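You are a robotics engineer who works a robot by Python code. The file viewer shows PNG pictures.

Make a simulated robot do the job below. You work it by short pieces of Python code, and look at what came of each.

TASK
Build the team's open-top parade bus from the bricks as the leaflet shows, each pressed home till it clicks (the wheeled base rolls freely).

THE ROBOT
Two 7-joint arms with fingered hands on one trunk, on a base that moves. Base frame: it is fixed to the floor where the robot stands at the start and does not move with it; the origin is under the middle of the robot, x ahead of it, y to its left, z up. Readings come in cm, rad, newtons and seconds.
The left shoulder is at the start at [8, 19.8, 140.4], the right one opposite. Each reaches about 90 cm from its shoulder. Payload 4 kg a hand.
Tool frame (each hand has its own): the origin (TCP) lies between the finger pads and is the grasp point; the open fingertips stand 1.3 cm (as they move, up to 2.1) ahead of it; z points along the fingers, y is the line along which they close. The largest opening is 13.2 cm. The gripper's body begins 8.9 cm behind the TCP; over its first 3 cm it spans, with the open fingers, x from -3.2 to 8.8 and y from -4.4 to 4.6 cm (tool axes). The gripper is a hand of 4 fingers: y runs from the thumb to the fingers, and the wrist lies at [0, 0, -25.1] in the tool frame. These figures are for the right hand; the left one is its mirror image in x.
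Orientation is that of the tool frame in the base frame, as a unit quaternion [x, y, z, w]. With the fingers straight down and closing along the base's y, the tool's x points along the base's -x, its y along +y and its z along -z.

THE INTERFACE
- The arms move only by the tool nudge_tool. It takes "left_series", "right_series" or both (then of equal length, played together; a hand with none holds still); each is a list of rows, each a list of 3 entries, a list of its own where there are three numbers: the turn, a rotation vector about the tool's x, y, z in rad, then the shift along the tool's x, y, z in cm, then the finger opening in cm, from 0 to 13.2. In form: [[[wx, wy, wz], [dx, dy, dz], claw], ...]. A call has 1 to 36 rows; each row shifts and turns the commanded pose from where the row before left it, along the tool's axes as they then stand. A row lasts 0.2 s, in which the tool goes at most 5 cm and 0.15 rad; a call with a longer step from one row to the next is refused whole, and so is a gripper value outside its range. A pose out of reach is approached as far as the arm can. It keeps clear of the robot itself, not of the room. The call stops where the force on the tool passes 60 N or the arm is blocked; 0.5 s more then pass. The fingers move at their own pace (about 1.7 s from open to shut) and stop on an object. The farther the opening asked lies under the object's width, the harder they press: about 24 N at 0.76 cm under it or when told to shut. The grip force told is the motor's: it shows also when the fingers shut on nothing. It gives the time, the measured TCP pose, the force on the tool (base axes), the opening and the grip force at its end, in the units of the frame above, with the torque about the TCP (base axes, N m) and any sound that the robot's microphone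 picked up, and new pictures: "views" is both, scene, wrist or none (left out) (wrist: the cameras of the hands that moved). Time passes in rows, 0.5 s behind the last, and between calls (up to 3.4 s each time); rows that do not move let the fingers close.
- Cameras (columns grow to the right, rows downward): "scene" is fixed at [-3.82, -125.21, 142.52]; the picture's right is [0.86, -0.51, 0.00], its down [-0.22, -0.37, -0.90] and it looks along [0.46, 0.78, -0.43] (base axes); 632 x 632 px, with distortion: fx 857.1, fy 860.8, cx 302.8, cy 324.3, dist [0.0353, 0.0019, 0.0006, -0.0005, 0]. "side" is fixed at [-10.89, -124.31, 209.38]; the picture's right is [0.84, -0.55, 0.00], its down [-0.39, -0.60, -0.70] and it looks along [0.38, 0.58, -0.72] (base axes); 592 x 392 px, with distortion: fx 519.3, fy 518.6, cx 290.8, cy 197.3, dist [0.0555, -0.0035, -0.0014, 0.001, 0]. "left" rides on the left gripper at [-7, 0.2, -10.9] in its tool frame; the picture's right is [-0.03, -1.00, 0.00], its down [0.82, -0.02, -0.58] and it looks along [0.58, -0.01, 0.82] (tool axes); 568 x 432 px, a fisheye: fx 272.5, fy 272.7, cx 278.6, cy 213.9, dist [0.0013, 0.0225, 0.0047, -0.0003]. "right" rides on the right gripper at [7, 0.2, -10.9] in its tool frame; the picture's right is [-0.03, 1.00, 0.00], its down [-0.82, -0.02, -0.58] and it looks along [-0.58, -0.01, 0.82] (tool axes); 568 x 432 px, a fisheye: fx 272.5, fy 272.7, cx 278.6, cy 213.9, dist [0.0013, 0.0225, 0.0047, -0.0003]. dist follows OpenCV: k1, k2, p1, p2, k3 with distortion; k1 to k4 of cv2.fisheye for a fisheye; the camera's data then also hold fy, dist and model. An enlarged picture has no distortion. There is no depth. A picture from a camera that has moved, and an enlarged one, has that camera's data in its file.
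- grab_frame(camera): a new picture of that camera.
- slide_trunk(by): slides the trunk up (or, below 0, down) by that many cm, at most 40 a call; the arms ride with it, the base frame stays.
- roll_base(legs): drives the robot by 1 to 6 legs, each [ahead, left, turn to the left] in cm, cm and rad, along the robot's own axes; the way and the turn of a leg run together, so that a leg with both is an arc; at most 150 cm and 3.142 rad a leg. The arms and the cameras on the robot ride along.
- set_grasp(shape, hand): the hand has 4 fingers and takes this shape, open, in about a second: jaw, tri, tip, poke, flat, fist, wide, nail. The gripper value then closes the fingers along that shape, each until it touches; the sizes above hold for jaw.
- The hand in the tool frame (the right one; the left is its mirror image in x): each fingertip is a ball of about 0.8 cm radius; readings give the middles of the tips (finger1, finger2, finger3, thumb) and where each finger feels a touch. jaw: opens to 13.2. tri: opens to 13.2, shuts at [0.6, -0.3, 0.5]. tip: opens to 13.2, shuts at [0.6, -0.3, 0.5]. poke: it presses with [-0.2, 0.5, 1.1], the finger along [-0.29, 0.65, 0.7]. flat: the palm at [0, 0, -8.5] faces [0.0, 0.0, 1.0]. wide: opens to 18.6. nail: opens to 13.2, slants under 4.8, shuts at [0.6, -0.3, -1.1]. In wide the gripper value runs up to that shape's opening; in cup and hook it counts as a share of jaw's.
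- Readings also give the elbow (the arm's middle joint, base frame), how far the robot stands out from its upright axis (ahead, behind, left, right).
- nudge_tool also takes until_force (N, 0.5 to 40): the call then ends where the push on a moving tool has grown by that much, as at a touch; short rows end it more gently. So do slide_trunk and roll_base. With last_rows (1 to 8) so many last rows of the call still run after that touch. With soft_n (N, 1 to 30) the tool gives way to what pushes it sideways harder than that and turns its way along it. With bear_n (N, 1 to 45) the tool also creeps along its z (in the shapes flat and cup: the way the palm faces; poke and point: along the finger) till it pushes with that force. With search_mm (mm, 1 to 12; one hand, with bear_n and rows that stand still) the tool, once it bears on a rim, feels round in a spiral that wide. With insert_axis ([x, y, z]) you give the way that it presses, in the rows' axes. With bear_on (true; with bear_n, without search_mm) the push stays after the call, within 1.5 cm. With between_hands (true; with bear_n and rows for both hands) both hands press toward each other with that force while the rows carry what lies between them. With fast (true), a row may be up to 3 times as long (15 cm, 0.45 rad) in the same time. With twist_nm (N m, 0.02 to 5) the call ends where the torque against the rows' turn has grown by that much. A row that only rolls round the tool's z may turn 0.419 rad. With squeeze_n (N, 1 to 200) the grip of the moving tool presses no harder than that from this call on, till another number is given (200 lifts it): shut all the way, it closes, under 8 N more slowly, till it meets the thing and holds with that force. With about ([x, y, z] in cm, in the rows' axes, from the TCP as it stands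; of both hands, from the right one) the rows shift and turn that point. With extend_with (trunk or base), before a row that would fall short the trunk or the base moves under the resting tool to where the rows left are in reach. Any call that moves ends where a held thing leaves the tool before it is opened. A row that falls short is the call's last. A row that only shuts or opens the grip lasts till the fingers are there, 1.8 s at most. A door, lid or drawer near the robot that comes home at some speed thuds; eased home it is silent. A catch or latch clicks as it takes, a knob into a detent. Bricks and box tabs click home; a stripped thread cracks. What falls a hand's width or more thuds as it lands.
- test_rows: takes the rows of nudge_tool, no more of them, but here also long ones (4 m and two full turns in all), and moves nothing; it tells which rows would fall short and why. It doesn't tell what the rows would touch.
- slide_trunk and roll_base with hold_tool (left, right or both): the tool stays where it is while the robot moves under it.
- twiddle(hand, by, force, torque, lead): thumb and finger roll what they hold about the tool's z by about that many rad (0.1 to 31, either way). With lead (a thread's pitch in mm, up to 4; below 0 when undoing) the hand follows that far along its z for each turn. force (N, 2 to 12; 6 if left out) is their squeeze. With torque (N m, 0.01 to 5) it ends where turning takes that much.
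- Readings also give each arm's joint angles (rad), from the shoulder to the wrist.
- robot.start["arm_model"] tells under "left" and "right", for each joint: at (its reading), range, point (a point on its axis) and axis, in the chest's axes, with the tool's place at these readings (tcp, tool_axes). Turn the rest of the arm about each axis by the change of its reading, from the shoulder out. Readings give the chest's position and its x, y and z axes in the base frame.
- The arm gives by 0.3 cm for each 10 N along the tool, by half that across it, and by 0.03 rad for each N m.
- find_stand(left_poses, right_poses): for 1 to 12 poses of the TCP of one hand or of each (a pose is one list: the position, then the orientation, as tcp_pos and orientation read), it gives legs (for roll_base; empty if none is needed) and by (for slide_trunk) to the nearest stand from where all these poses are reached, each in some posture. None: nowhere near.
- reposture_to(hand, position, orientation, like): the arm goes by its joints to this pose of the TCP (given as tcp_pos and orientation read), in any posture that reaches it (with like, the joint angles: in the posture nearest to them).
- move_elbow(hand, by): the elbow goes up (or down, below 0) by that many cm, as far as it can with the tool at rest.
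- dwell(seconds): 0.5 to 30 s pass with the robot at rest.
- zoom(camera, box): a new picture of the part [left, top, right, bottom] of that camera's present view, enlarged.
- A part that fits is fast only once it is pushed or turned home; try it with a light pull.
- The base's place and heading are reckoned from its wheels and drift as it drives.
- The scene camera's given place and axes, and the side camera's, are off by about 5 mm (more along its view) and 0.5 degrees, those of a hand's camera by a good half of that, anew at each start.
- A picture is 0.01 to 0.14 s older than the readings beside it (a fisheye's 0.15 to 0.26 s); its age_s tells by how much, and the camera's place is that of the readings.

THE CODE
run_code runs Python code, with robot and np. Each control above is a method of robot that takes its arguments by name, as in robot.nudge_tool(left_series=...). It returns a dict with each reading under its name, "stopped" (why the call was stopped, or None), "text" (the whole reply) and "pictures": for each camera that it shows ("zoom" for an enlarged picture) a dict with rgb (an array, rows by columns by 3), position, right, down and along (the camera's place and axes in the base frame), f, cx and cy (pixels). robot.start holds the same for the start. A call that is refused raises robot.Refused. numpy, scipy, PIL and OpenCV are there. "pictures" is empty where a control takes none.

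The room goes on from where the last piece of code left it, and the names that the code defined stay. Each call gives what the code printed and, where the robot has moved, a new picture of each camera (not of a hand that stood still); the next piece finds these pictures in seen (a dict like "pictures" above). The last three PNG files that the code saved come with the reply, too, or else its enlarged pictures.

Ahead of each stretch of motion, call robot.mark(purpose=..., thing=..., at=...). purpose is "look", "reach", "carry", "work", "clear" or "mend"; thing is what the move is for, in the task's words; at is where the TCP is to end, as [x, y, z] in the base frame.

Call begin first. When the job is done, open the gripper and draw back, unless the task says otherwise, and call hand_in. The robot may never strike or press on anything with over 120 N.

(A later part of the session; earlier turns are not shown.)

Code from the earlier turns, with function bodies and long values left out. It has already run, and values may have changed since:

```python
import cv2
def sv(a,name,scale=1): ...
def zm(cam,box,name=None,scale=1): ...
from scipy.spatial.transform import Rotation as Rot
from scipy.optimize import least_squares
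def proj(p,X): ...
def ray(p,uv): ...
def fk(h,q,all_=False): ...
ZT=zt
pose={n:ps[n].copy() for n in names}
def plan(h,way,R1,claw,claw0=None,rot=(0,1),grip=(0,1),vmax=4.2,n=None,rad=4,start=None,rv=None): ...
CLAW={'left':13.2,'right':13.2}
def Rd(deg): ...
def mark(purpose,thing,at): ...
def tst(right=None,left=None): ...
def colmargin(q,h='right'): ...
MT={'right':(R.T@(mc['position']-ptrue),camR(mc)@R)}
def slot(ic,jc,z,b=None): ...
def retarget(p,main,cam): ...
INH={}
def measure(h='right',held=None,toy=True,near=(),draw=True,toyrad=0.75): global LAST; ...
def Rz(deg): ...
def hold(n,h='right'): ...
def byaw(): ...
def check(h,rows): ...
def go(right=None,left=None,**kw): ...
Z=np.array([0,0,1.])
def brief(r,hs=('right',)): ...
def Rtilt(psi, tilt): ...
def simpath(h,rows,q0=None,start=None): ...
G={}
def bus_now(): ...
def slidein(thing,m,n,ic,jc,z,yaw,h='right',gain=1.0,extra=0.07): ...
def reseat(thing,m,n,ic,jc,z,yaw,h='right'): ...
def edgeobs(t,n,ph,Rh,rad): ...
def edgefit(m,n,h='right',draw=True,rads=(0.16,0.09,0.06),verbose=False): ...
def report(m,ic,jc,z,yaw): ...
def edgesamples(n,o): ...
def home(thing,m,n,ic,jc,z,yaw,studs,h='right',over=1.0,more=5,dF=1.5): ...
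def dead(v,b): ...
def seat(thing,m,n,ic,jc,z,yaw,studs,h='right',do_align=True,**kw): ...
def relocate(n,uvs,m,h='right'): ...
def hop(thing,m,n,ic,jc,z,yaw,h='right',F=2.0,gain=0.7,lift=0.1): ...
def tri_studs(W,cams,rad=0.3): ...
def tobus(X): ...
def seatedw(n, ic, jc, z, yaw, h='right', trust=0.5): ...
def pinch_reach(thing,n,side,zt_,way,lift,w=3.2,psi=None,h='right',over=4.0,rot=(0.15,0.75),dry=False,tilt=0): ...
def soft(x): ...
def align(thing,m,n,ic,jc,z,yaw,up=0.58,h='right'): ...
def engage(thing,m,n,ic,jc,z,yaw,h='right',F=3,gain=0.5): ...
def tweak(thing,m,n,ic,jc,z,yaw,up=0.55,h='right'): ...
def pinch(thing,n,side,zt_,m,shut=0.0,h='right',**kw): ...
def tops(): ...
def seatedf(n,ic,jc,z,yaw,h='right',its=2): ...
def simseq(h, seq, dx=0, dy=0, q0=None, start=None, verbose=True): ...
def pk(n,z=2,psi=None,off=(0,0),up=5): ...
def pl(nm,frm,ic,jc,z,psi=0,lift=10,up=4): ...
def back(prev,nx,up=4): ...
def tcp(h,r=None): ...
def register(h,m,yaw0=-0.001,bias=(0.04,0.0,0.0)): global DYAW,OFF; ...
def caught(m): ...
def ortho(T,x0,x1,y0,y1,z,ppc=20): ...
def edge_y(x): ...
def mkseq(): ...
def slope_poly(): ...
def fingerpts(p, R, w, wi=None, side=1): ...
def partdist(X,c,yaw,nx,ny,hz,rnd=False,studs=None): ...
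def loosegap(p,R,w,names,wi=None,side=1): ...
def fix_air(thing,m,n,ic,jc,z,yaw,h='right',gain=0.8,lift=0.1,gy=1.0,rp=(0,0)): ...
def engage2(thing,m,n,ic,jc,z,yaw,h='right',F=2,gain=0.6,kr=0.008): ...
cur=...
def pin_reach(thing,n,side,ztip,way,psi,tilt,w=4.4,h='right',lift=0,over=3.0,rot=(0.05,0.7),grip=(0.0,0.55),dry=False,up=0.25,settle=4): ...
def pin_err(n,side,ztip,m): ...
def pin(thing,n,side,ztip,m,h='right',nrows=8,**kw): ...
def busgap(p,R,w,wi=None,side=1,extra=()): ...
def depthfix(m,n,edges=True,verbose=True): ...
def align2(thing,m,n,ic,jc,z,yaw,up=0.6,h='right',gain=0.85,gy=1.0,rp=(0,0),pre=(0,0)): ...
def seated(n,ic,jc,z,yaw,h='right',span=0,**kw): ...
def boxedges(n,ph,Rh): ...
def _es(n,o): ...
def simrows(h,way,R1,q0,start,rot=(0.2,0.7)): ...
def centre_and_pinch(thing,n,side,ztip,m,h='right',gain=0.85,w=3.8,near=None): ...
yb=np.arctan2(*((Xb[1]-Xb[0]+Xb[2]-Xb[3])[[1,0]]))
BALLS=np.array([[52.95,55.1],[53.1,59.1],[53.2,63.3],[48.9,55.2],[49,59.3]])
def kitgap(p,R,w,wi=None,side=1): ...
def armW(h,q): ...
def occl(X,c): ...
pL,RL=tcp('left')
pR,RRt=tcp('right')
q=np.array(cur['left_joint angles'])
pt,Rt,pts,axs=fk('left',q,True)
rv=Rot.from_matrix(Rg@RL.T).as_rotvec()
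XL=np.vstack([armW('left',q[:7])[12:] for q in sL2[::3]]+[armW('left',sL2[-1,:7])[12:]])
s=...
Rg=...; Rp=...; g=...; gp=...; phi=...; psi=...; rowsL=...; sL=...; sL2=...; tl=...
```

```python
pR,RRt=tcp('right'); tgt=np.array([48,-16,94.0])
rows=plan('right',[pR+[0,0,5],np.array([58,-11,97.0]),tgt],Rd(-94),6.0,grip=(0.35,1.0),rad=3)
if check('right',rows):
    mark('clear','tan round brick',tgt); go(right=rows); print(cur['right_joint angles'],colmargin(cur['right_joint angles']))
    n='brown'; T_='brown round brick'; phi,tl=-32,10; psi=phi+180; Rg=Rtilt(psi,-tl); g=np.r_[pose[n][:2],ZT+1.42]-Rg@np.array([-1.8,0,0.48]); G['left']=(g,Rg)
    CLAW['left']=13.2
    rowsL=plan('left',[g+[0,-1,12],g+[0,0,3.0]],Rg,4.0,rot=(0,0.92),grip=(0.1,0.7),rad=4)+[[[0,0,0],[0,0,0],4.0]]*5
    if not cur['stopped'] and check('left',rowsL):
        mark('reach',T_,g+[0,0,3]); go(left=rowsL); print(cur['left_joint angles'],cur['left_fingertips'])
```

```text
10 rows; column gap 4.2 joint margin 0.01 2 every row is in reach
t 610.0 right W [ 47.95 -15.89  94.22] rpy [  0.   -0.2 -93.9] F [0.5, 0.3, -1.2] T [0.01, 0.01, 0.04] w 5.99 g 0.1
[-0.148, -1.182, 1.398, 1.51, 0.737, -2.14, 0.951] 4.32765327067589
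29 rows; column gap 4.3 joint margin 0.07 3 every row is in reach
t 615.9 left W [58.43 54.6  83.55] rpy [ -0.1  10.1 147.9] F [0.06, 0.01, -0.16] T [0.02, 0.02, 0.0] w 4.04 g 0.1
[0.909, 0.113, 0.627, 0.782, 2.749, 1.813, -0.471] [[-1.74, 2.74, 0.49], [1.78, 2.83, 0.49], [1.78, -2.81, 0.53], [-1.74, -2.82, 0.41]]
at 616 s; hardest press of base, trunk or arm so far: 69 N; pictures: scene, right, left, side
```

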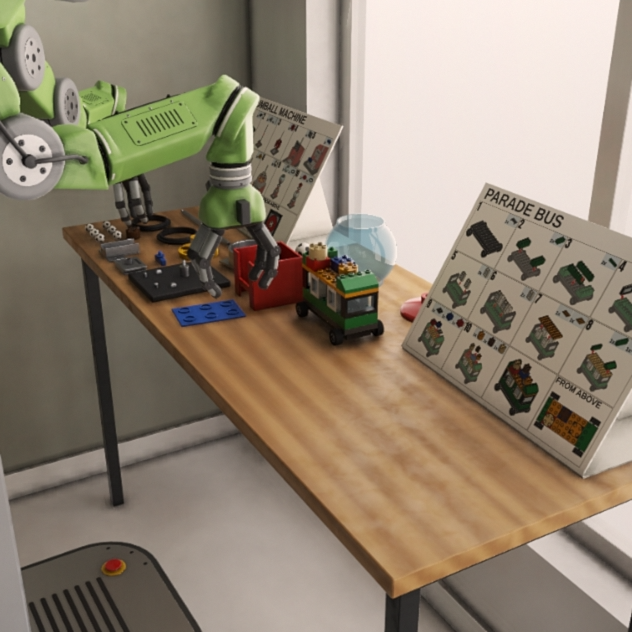

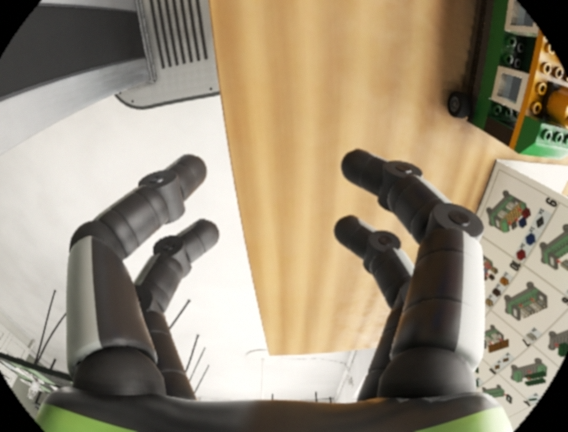

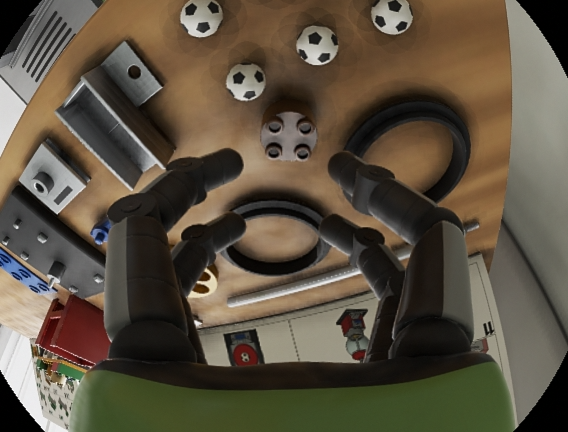

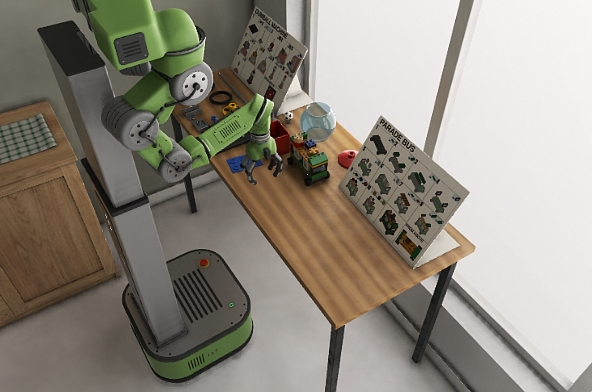

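```python
def tipfit(h,mount,rb=0.8,draw=None,tips=None):
    p,R=tcp(h); main=robot.grab_frame(camera=h)['pictures'][h]
    cam=dict(main); cam['position']=p+R@mount[0]; cam['right'],cam['down'],cam['along']=mount[1]@R.T
    tp=np.array(cur[h+'_fingertips']); tp=np.c_[1.8*np.sign(tp[:,0]),np.abs(tp[:,1]).mean()*np.sign(tp[:,1]),np.full(4,0.5)] if tips is None else tips
    W=tp@R.T+p; TT=[]
    for x in W:
        u=proj(cam,x)[0]; TT.append(retarget(zm(h,[int(u[0]-40),int(u[1]-40),int(u[0]+40),int(u[1]+40)]),main,cam))
    def ring(x,o,sy,ang):
        d=x-o; D=np.linalg.norm(d); d/=D; a=-sy*R[:,1]; a=a-(a@d)*d; a/=np.linalg.norm(a); b=np.cross(d,a)
        up=np.sign(b@R[:,2]); b=-b*up      # positive angles: away from the nail
        N=np.outer(np.cos(ang),a)+np.outer(np.sin(ang),b); return x+rb/np.sqrt(1-(rb/D)**2)*N,N
    ang=np.radians(np.arange(-15,61,3.0)); y=np.zeros(3)
    for rad in(0.45,0.25,0.12,0.08):
        OB=[]
        for x,t,T in zip(W,tp,TT):
            X_,N=ring(x+y,cam['position'],np.sign(t[1]),ang); s_=np.linspace(-rad,rad,61)
            uv=proj(T,(X_[:,None]+s_[None,:,None]*N[:,None]).reshape(-1,3)).reshape(len(ang),61,2).astype(np.float32)
            im=cv2.remap(cv2.GaussianBlur(np.ascontiguousarray(T['rgb']).astype(np.float32),(0,0),1.2),uv[...,0],uv[...,1],cv2.INTER_LINEAR)
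            gmag=np.linalg.norm(np.gradient(im,axis=1),axis=2); k=gmag.argmax(1); OB.append((uv[np.arange(len(ang)),k],(k>1)&(k<59)))
        def f(y):
            r=[]
            for x,t,T,(uv,ok) in zip(W,tp,TT,OB):
                d=ray(T,uv[ok].astype(float)); d=d/np.linalg.norm(d,axis=1,keepdims=True); r.append(np.linalg.norm(np.cross(x+y-cam['position'],d),axis=1)-rb)
            return np.concatenate(r)/0.02
        y=least_squares(f,y,loss='cauchy').x
    print(h,'tips seen shifted by (tool axes)',R.T@y,'median res',np.median(np.abs(f(y)))*0.02,'-> mount',mount[0]-R.T@y)
    if draw:
        ims=[]
        for x,t,T,(uv,ok) in zip(W,tp,TT,OB):
            im=np.ascontiguousarray(T['rgb']).copy()
            for u in proj(T,ring(x+y,cam['position'],np.sign(t[1]),np.radians(np.arange(0,360,6)))[0]): cv2.circle(im,(int(u[0]),int(u[1])),2,(255,0,0),-1)
            for u in uv[ok]: cv2.circle(im,(int(u[0]),int(u[1])),2,(0,255,255),-1)
            ims.append(cv2.resize(im,(450,450)))
        sv(np.hstack(ims),draw)
    return mount[0]-R.T@y
mr=tipfit('right',MT['right'],draw='a.png'); ml=tipfit('left',MT['left'],draw='b.png')
```

```text
right tips seen shifted by (tool axes) [ 0.071 -0.048 -0.196] median res 0.012627267484708382 -> mount [  6.931   0.33  -10.141]
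left tips seen shifted by (tool axes) [ 0.164 -0.304  0.241] median res 0.012167465964983193 -> mount [ -7.264   0.454 -11.141]
at 616 s; hardest press of base, trunk or arm so far: 69 N; pictures: a.png, b.png
```

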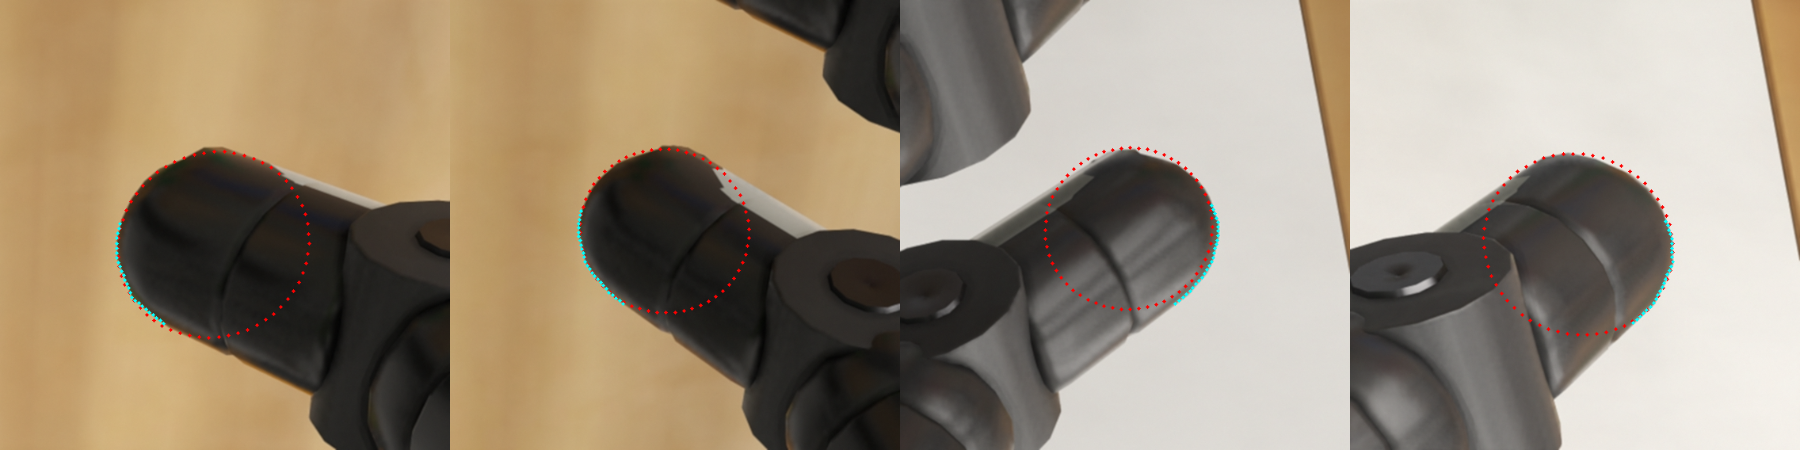

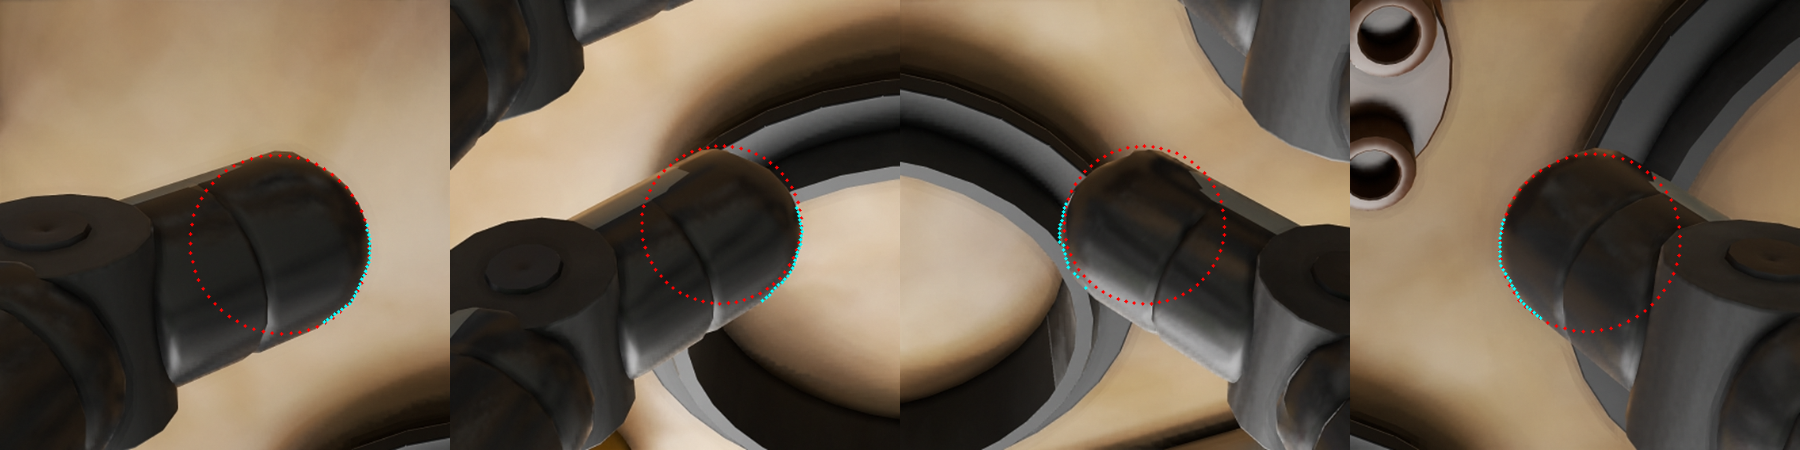

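```python
MT['left']=(np.array([-7.27,0.43,-11.2]),MT['left'][1])
m=measure('left',None,False,['brown']); e=pin_err(n,-1,1.42,m); print('to go (tool)',e,'world',m['R']@e)
main=robot.grab_frame(camera='left')['pictures']['left']; t=retarget(zm('left',(190,20,480,310)),main,m['cam'])
ims=[]
for z in(0.0,0.6,1.7):
    im=ortho(t,50,68,49,67,ZT+z,33); 
    for c,rads in(([63.27,61.2],(4.85,4.25)),([65.35,49.2],(4.85,4.25))):
        for r0 in rads: cv2.circle(im,(int((c[0]-50)*33),int((67-c[1])*33)),int(r0*33),(255,255,0),1)
    for b in BALLS: cv2.circle(im,(int((b[0]-50)*33),int((67-b[1])*33)),33,(0,255,0),1)
    ims.append(im)
sv(np.hstack(ims),'a.png')
```

```text
tool seen [58.261 54.14  83.513] minus reading [-0.167 -0.456 -0.04 ] rot [ 0.     0.001 -0.   ] n 4 / 4 0.0024
to go (tool) [-0.63  -0.234  2.98 ] world [ 0.043  0.253 -3.044]
at 616 s; hardest press of base, trunk or arm so far: 69 N; pictures: m.png, a.png
```

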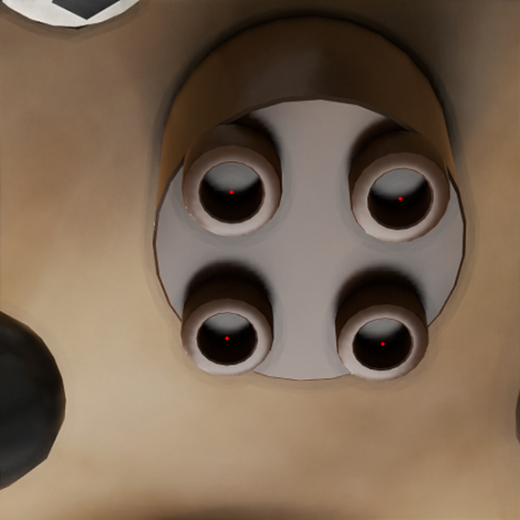

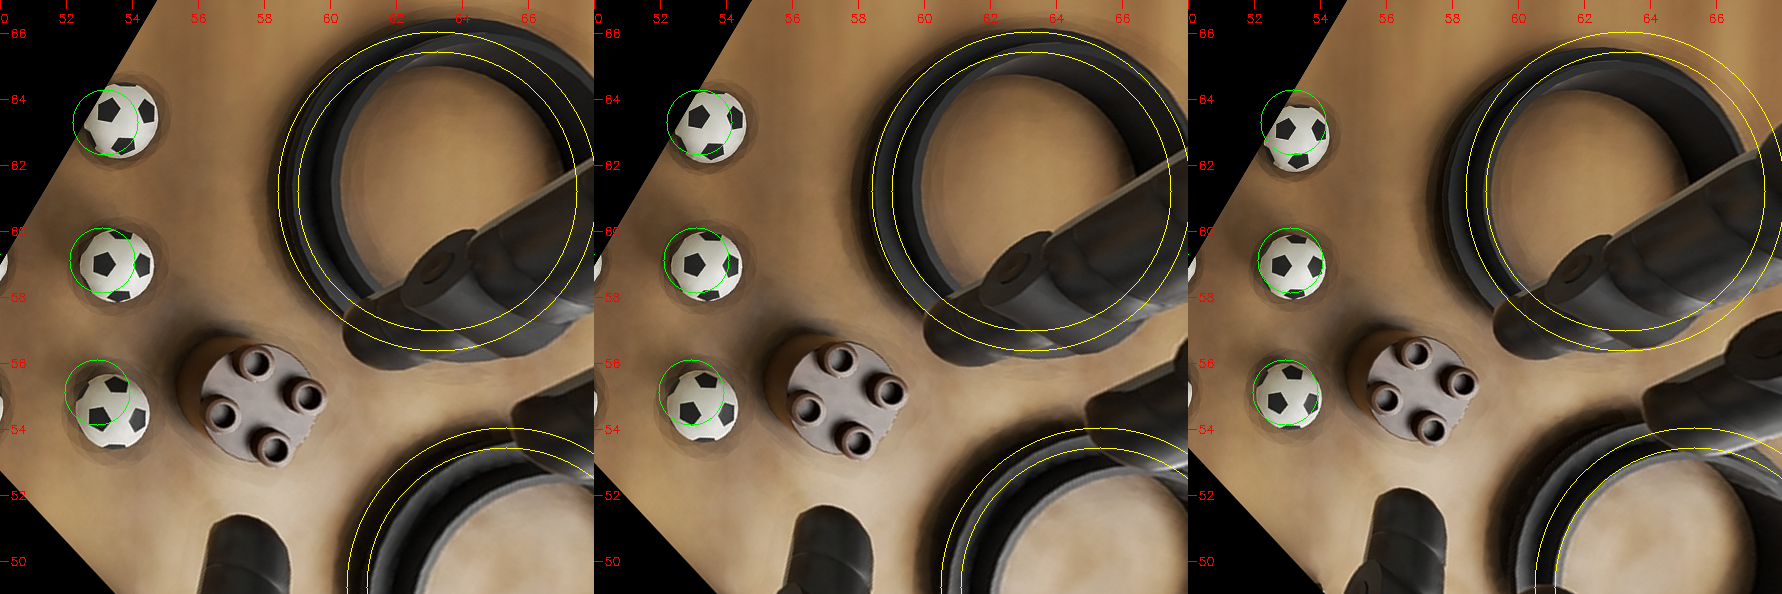

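```python
d=m['R']@e; lat=np.r_[d[:2]*0.9,0]; Rm=m['R']
rows=[[[0,0,0],(Rm.T@(lat*a+Z*d[2]*b)).tolist(),3.9] for a,b in((0.5,0.12),(0.5,0.25),(0,0.28),(0,0.22),(0,0.10))]+[[[0,0,0],[0,0,0],3.9]]*4
mark('reach',T_,G['left'][0]); go(left=rows); print(cur.get('left_touch'))
m=measure('left',None,False,['brown']); e=pin_err(n,-1,1.42,m); print('to go (tool)',e,'world',m['R']@e)
```

```text
t 617.8 left W [58.53 54.69 80.31] rpy [ -0.1  10.1 147.9] F [0.08, 0.22, -0.05] T [-0.01, 0.0, 0.05] w 4.04 g 0.1
None
tool seen [58.327 54.233 80.373] minus reading [-0.201 -0.454  0.06 ] rot [ 0.001  0.    -0.   ] n 4 / 4 0.0032
to go (tool) [-0.086 -0.123 -0.113] world [-0.023  0.159  0.096]
at 618 s; hardest press of base, trunk or arm so far: 69 N; pictures: scene, left, side, m.png
```

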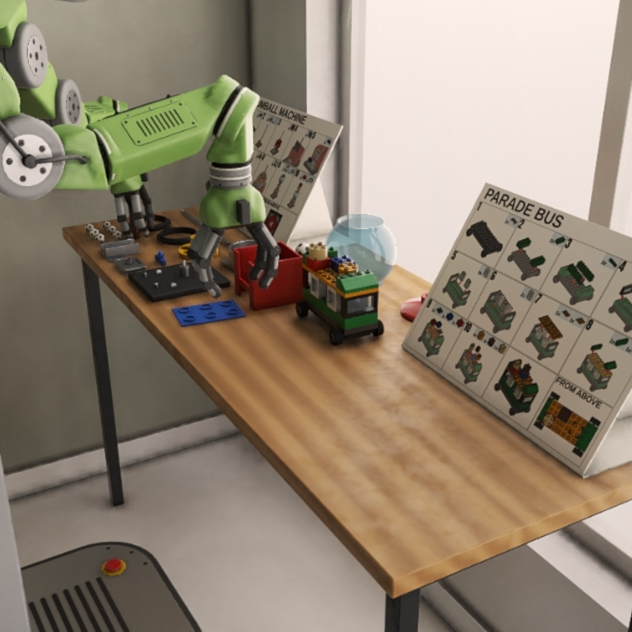

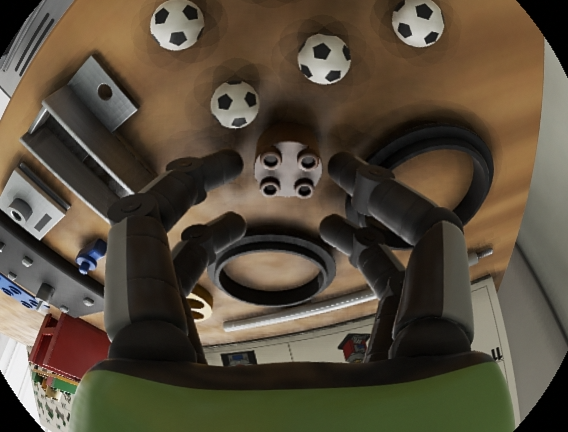

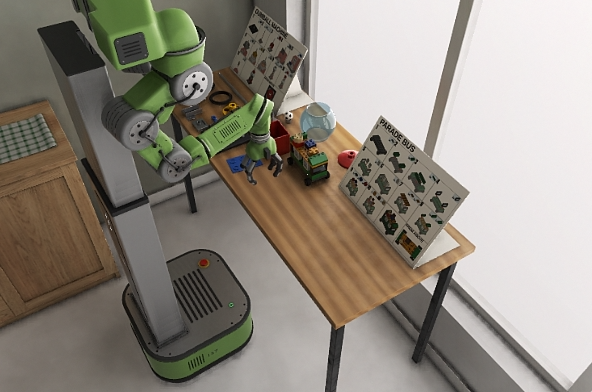

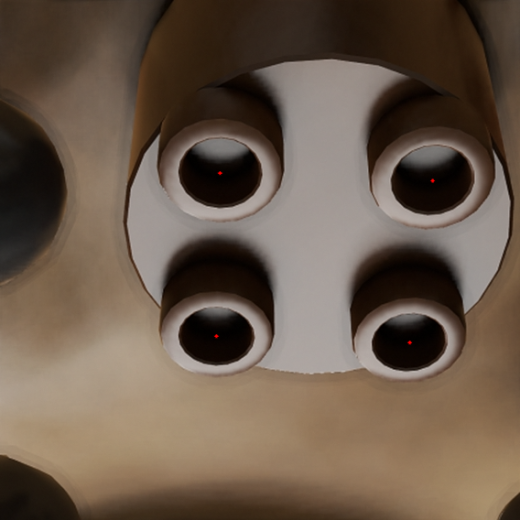

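```python
ok,m=centre_and_pinch(T_,n,-1,1.42,m,h='left',gain=0.8,w=3.6); print(ok)
sv(zm('left',(190,80,390,260))['rgb'],'a.png',2)
```

```text
t 619.3 left W [58.39 54.94 80.45] rpy [ -0.1  10.1 147.9] F [-0.15, 0.21, 0.04] T [0.03, -0.01, 0.0] w 3.44 g 0.1
tool seen [58.283 54.432 80.439] minus reading [-0.104 -0.504 -0.014] rot [0.001 0.    0.   ] n 4 / 4 0.0032
[ 0.043  0.022 -0.023] [[-1.76, 2.55, 0.54], [1.78, 2.58, 0.5], [1.72, -2.61, 0.5], [-1.78, -2.51, 0.47]]
t 621.3 left W [58.39 54.94 80.45] rpy [ -0.1  10.1 147.9] F [-0.13, 0.08, 0.12] T [-0.03, -0.02, -0.01] w 1.69 g 24.1
[[-1.81, 2.1, 0.49], [1.83, 0.39, 0.36], [1.84, -0.64, 0.42], [-1.86, -2.04, 0.57]] [[-1.72, 1.6, 0.48], None, None, [-1.8, -1.52, 0.46]]
True
at 621 s; hardest press of base, trunk or arm so far: 69 N; pictures: scene, left, side, a.png
```

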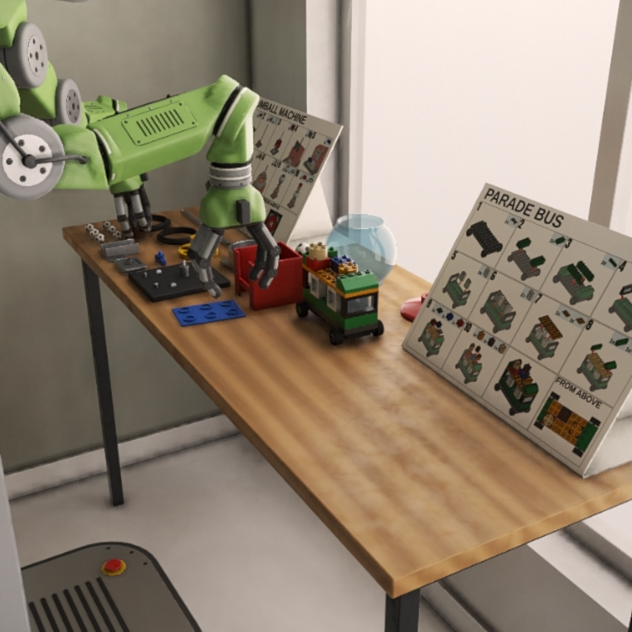

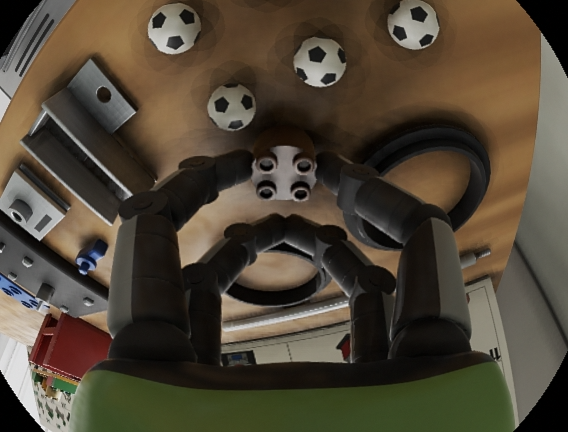

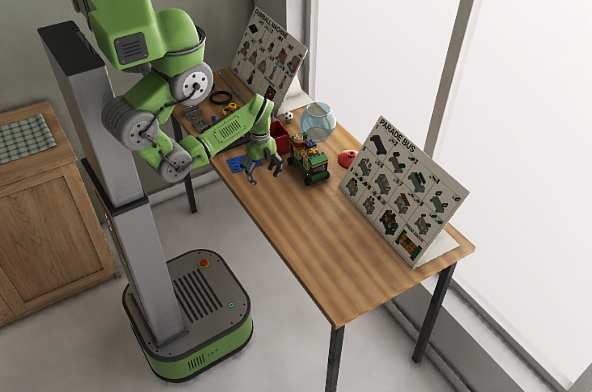

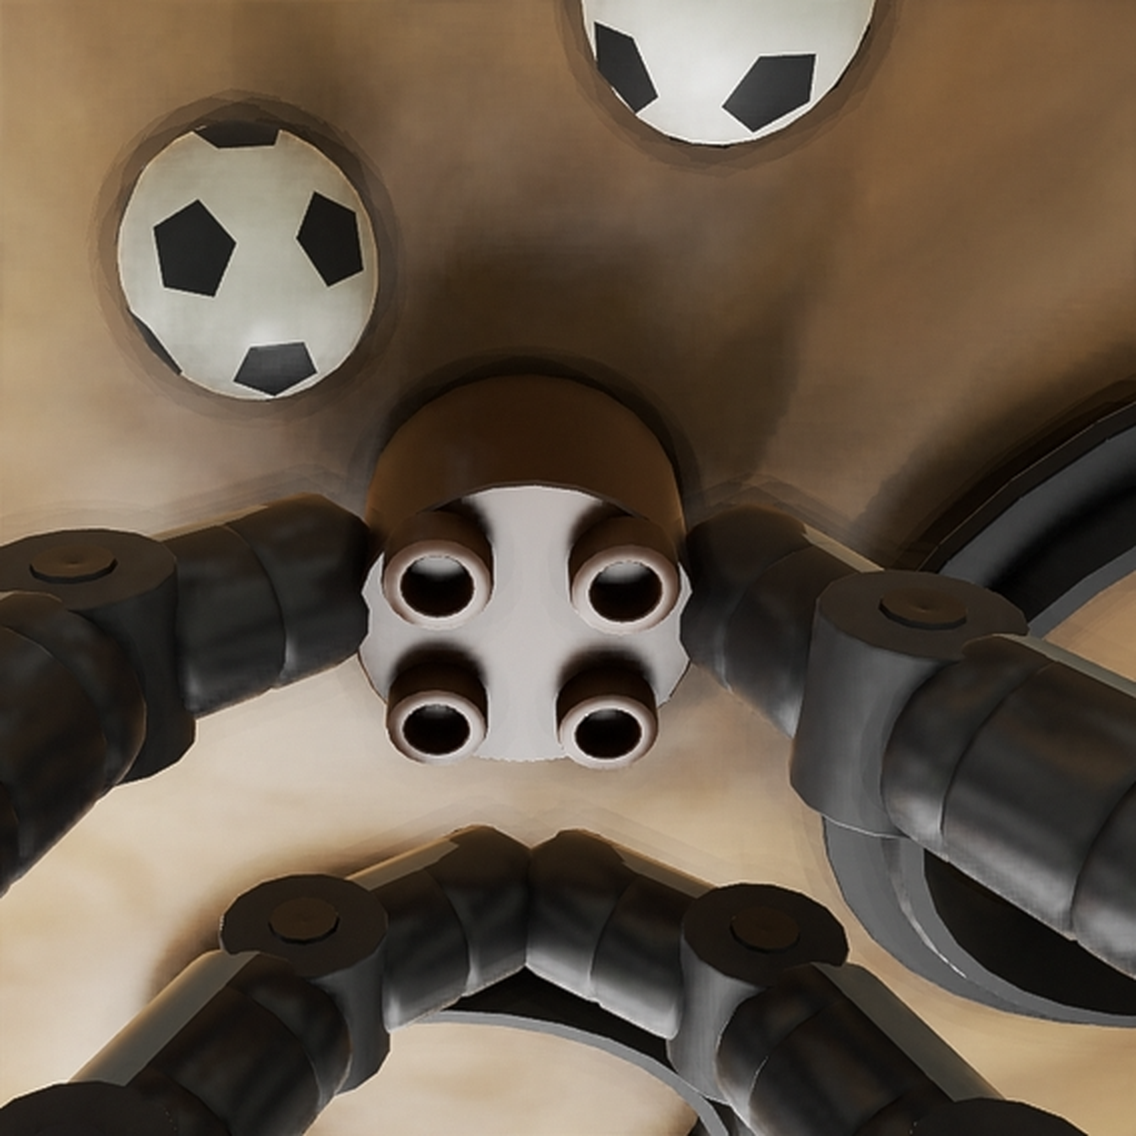

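```python
A=('brown',3.5,2.5,11.52,90); h='left'
pt=slot(3.5,2.5+0.1,11.52+2.0); Rt=Rz(byaw()+90); R1=Rt@INH[h][1].T; p1=pt-R1@INH[h][0]; p,R=tcp(h)
way=[p+[0,0,7.5],np.array([65,36,ZT+15.5]),np.array([70,12,ZT+19.5]),p1+[0,0,3.0],p1]
rowsL=plan(h,way,R1,0.0,rot=(0.2,0.85),rad=4,vmax=4.0)+hold(8,h)
s=simpath(h,rowsL); XR=armW('right',cur['right_joint angles'])[12:]
print('to right arm',min(np.linalg.norm(XR[:,None]-armW('left',q[:7])[12:][None],axis=2).min() for q in s).round(1),s[-1].round(2))
if check(h,rowsL):
    mark('carry',T_,p1); go(left=rowsL); print(cur['left_joint angles'],cur.get('left_touch'))
    m=seated(*A,h='left')
```

```text
to right arm 19.4 [-0.55  0.39  0.5   0.86  2.42  1.94  1.43 13.81]
30 rows; column gap 5.5 joint margin 0.07 5 every row is in reach
t 628.3 left W [75.16 -7.31 93.93] rpy [ -0.2  10.3 176.8] F [0.15, 0.08, -0.14] T [-0.01, 0.01, -0.01] w 1.72 g 24.4
[-0.548, 0.405, 0.463, 0.883, 2.421, 1.946, 1.424] [[-1.78, 1.69, 0.58], None, None, [-1.78, -1.52, 0.47]]
bus [71.462 -8.656] -94.18 moved [-0.001 -0.062] [24, 24] 0.0105
tool seen [75.211 -7.533 93.902] minus reading [ 0.047 -0.218 -0.03 ] rot [0.004 0.008 0.001] n 32 / 32 0.0051
held n [4, 3, 3] res [[0.003, 0.006, 0.002, 0.001], [0.027, 0.028, 0.006], [0.048, 0.04, 0.039]]
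held at [73.626 -7.513 91.871] rpy [ 0.44  0.25 -3.58] in hand [-1.909  0.081  1.729]
edge fit turn [-0.21  0.14  0.48] lag [-0.009  0.067  0.125]
depth fix [-0.18   0.048  0.003  0.009] [78, 73] [3, 3]
ERROR from seat (along, across, up) [0.302 0.499 2.114] roll pitch yaw [0.23 0.39 1.08]
at 628 s; hardest press of base, trunk or arm so far: 69 N; pictures: scene, left, side, e.png
```

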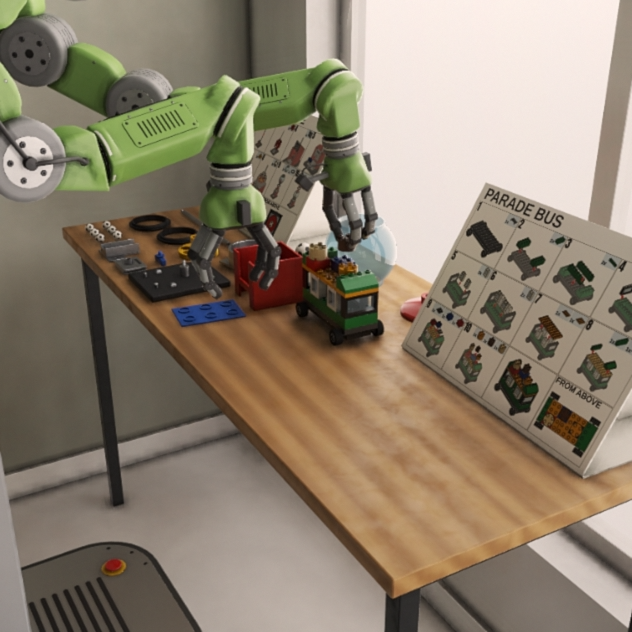

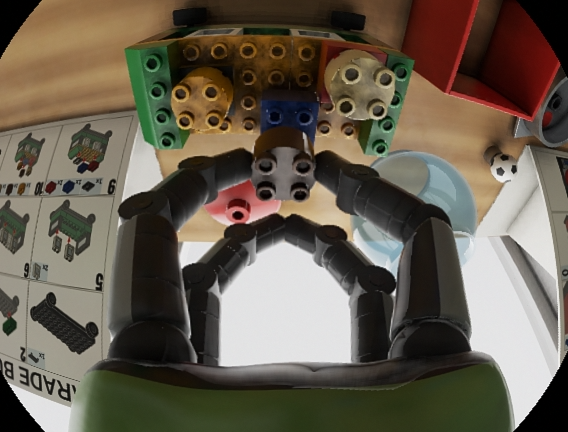

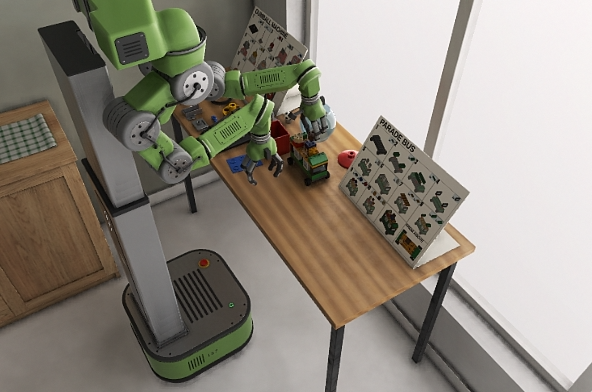

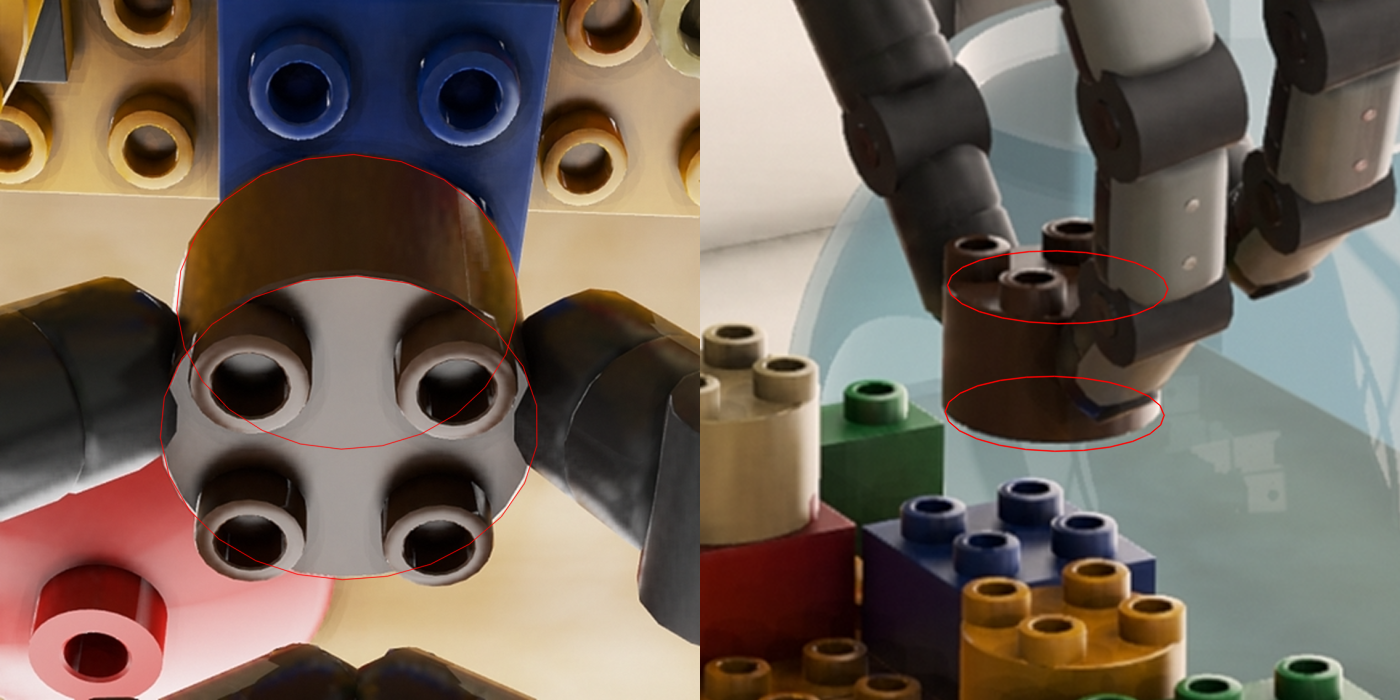

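```python
def seated(n,ic,jc,z,yaw,h='right',span=0,**kw):
    m=measure(h,n,draw=True); report(m,ic,jc,z,yaw)
    m=depthfix(m,n,edges=True); INH[h]=(m['R'].T@(m['ph']-m['p']),INH[h][1])
    return report(m,ic,jc,z,yaw)
m['rpy'][2]=0.75
m=align2(T_,m,*A,h='left',up=0.75,gain=0.85,gy=1.0)
```

```text
t 630.0 left W [74.76 -7.03 92.76] rpy [ -0.3  10.  176. ] F [-0.28, -0.05, -0.1] T [-0.03, -0.03, -0.04] w 1.72 g 23.6
bus [71.46 -8.66] -94.18 moved [-0.002 -0.003] [20, 21] 0.0105
tool seen [74.834 -7.16  92.633] minus reading [ 0.071 -0.134 -0.129] rot [0.004 0.004 0.001] n 28 / 28 0.0053
held n [4, 2, 2] res [[0.001, 0.001, 0.002, 0.002], [0.007, 0.018], [0.001, 0.005]]
held at [73.273 -7.122 90.565] rpy [ 0.42  0.28 -4.45] in hand [-1.887  0.087  1.774]
ERROR from seat (along, across, up) [-0.066  0.097  0.785] roll pitch yaw [ 0.42  0.28 -0.27]
depth fix [-0.015  0.01  -0.002  0.006] [74, 63] [2, 2]
ERROR from seat (along, across, up) [-0.064  0.097  0.803] roll pitch yaw [ 0.42  0.28 -0.27]
asked [-0.405  0.267 -1.228] got [-0.376  0.391 -1.311]
at 630 s; hardest press of base, trunk or arm so far: 69 N; pictures: scene, left, side, m.png
```

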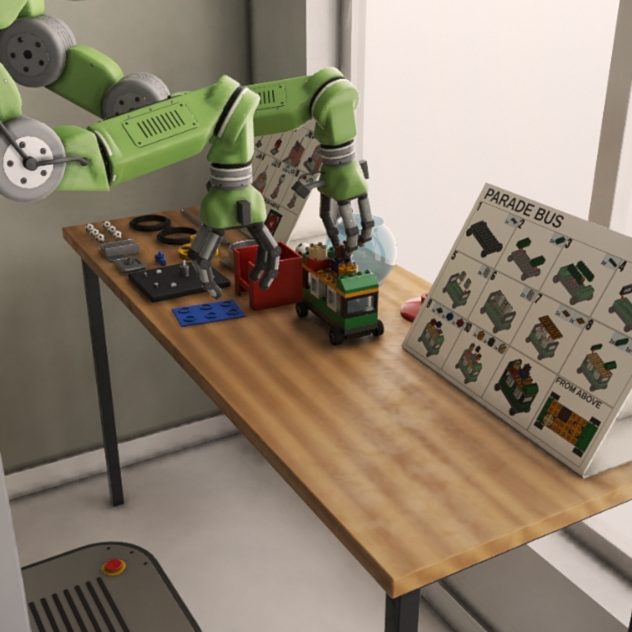

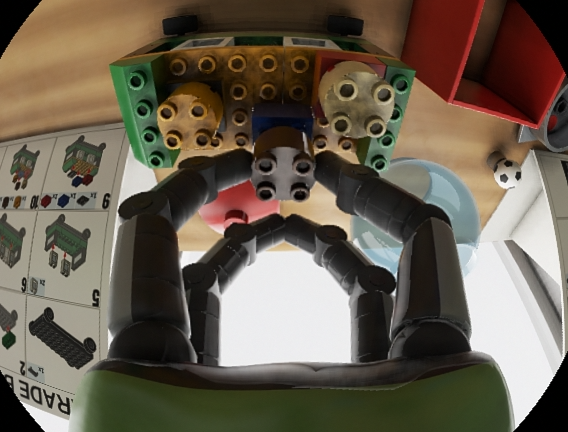

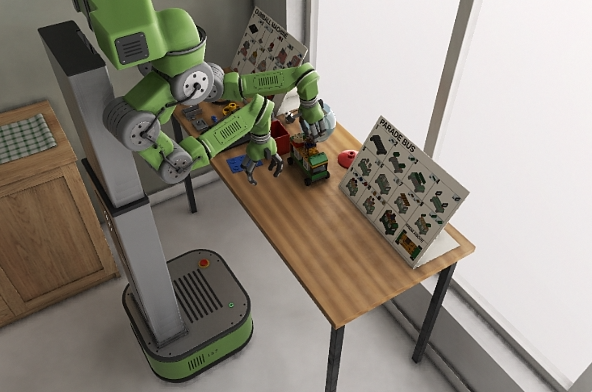

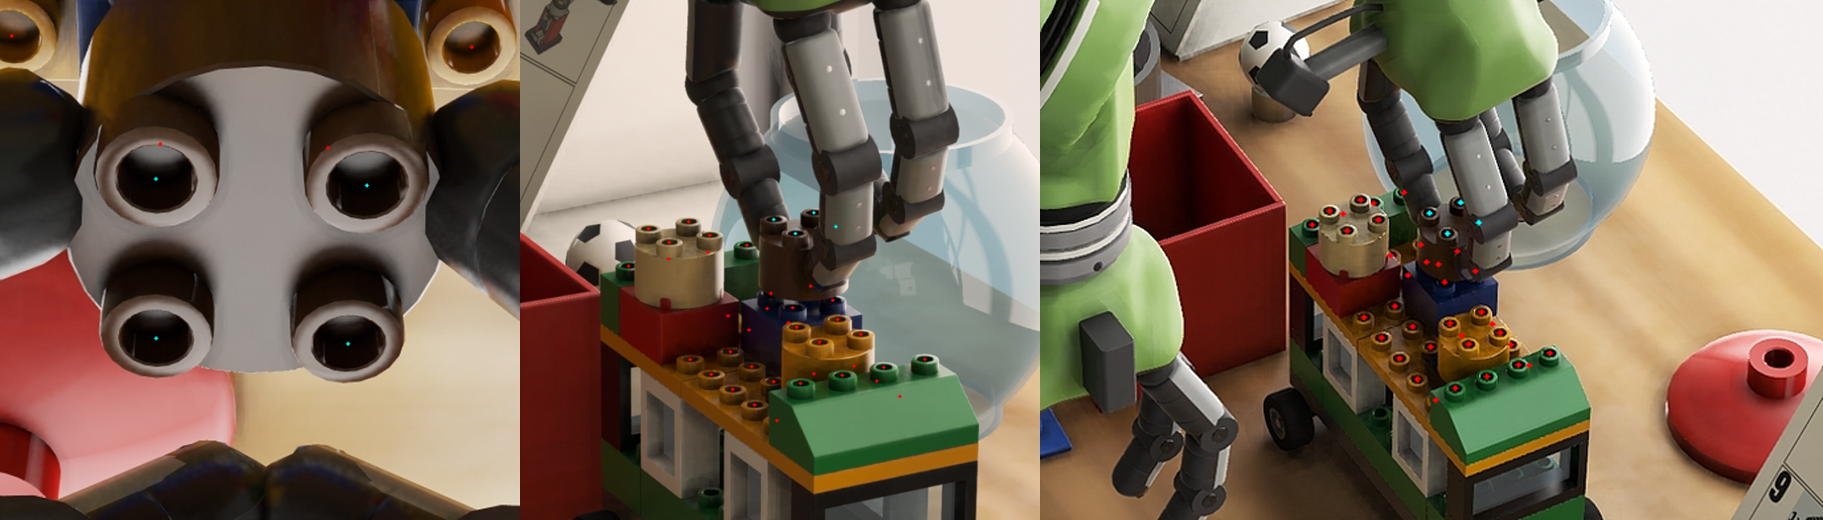

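```python
m=align2(T_,m,*A,h='left',up=0.58,gain=0.75,gy=0)
for k in range(2):
    if np.abs(m['err'][:2]).max()<=0.05: break
    m=fix_air(T_,m,*A,h='left',gain=0.75,gy=0)
```

```text
t 631.7 left W [74.69 -6.9  92.5 ] rpy [ -0.3  10.  176. ] F [-0.36, -0.06, 0.01] T [0.02, 0.01, -0.01] w 1.72 g 24.2
bus [71.458 -8.661] -94.18 moved [-0.002 -0.001] [19, 19] 0.01
tool seen [74.628 -7.151 92.441] minus reading [-0.065 -0.254 -0.061] rot [0.005 0.003 0.001] n 27 / 27 0.0049
held n [4, 2, 2] res [[0.001, 0.001, 0.002, 0.003], [0.003, 0.015], [0.004, 0.001]]
held at [73.073 -7.112 90.379] rpy [ 0.37  0.05 -4.47] in hand [-1.881  0.087  1.768]
ERROR from seat (along, across, up) [-0.063 -0.103  0.599] roll pitch yaw [ 0.37  0.05 -0.29]
depth fix [-0.015  0.004 -0.001  0.003] [72, 68] [2, 2]
ERROR from seat (along, across, up) [-0.062 -0.108  0.614] roll pitch yaw [ 0.37  0.05 -0.29]
asked [-0.076 -0.042 -0.2  ] got [-0.206  0.012 -0.189]
t 633.0 left W [74.73 -6.99 92.46] rpy [ -0.3  10.  176. ] F [0.0, 0.04, 0.0] T [-0.01, -0.01, 0.0] w 1.72 g 24.3
bus [71.459 -8.661] -94.18 moved [0.001 0.   ] [19, 19] 0.01
tool seen [74.755 -7.2   92.409] minus reading [ 0.022 -0.214 -0.054] rot [0.004 0.004 0.001] n 28 / 28 0.0052
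held n [4, 2, 2] res [[0.0, 0.001, 0.003, 0.003], [0.006, 0.016], [0.003, 0.002]]
held at [73.203 -7.16  90.346] rpy [ 0.41  0.02 -4.44] in hand [-1.879  0.085  1.769]
ERROR from seat (along, across, up) [-0.024  0.03   0.566] roll pitch yaw [ 0.41  0.02 -0.26]
depth fix [-0.023  0.004 -0.002  0.003] [73, 67] [2, 2]
ERROR from seat (along, across, up) [-0.022  0.019  0.587] roll pitch yaw [ 0.41  0.02 -0.26]
asked [ 0.077 -0.052 -0.   ] got [ 0.125 -0.049 -0.027]
at 633 s; hardest press of base, trunk or arm so far: 69 N; pictures: scene, side, m.png
```

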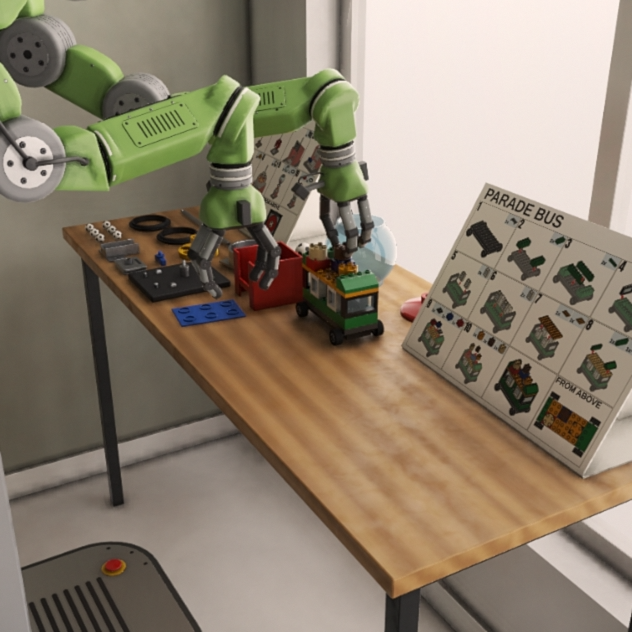

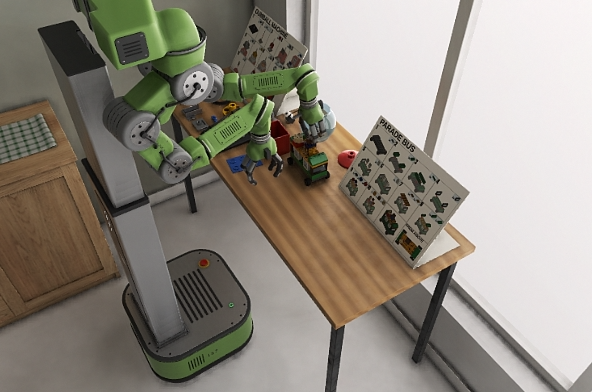

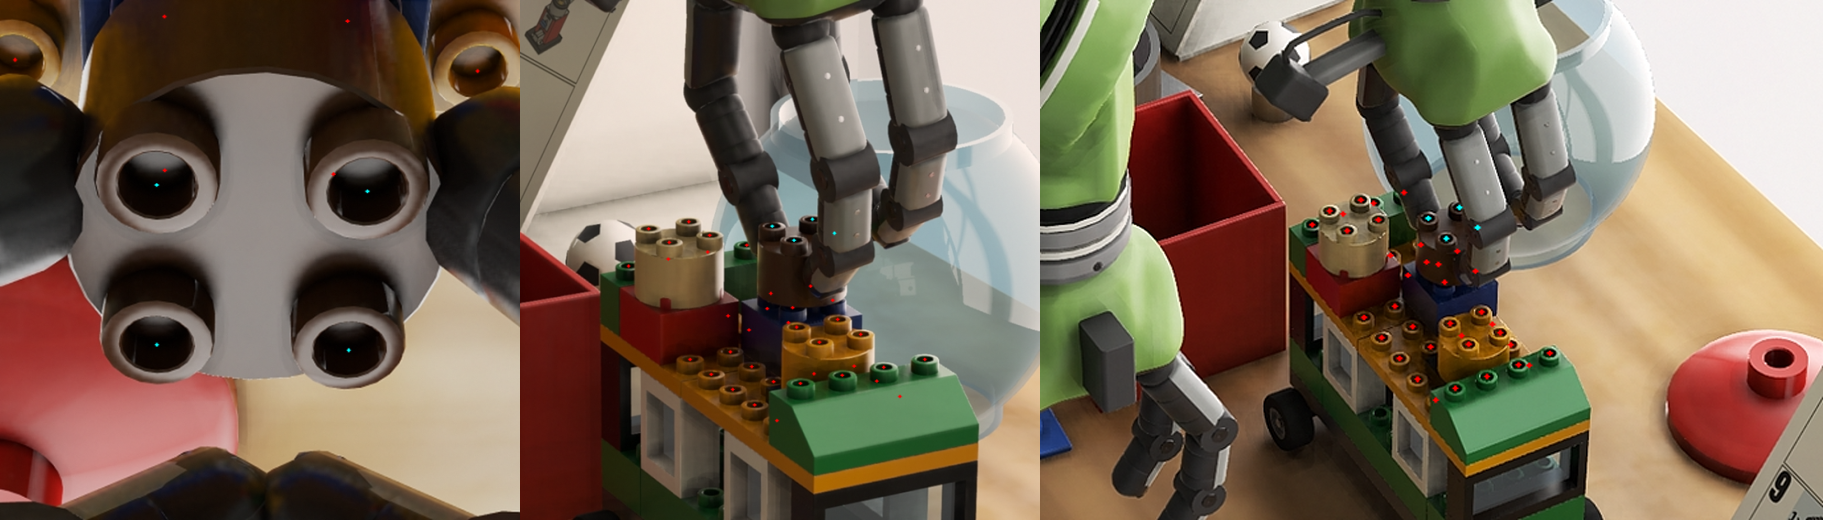

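```python
m=engage2(T_,m,*A,h='left',kr=0.006)
if m['caught']:
    m=home(T_,m,*A,4,h='left',over=2.5,more=5,dF=1.8); print(cur['left_fingertips'],cur.get('left_touch'))
```

```text
t 634.3 left W [74.62 -7.06 92.18] rpy [ -0.3  10.  176. ] F [-0.09, 0.16, 1.4] T [0.01, 0.03, 0.02] w 1.73 g 24.1
bus [71.463 -8.611] -94.19 moved [0.003 0.05 ] [19, 21] 0.01
tool seen [74.744 -7.164 92.181] minus reading [ 0.12  -0.107 -0.002] rot [0.004 0.004 0.001] n 26 / 26 0.0047
held n [4, 2, 2] res [[0.001, 0.002, 0.003, 0.003], [0.002, 0.014], [0.002, 0.003]]
held at [73.184 -7.128 90.136] rpy [ 0.43  0.06 -4.14] in hand [-1.882  0.088  1.751]
ERROR from seat (along, across, up) [-0.006  0.008  0.356] roll pitch yaw [0.43 0.06 0.05]
depth fix [-0.012  0.005 -0.001  0.004] [73, 68] [2, 2]
ERROR from seat (along, across, up) [-0.004  0.007  0.369] roll pitch yaw [0.43 0.06 0.05]
CAUGHT
t 636.2 left W [74.68 -6.93 91.77] rpy [ -0.1  10.1 176. ] F [1.4, -0.24, 9.9] T [-0.01, 0.13, 0.01] w 1.74 g 23.7
  > heard: click
bus [71.461 -8.634] -94.19 moved [-0.002 -0.022] [20, 19] 0.0098
tool seen [74.707 -7.155 91.767] minus reading [ 0.024 -0.228 -0.005] rot [0.003 0.003 0.001] n 25 / 25 0.0054
held n [4, 2, 2] res [[0.0, 0.001, 0.002, 0.003], [0.003, 0.011], [0.007, 0.007]]
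held at [73.185 -7.146 89.796] rpy [ 0.51 -0.81 -4.17] in hand [-1.836  0.106  1.679]
ERROR from seat (along, across, up) [-0.01   0.011  0.016] roll pitch yaw [ 0.51 -0.81  0.02]
depth fix [-0.009  0.007 -0.002  0.005] [69, 66] [2, 2]
ERROR from seat (along, across, up) [-0.009  0.013  0.028] roll pitch yaw [ 0.51 -0.81  0.02]
CLICK
[[-1.81, 2.1, 0.49], [1.83, 0.39, 0.36], [1.84, -0.64, 0.42], [-1.75, -1.9, 0.42]] [[-1.82, 1.64, 0.48], None, None, [-1.77, -1.36, 0.34]]
at 636 s; hardest press of base, trunk or arm so far: 69 N; pictures: scene, left, side, m.png
```

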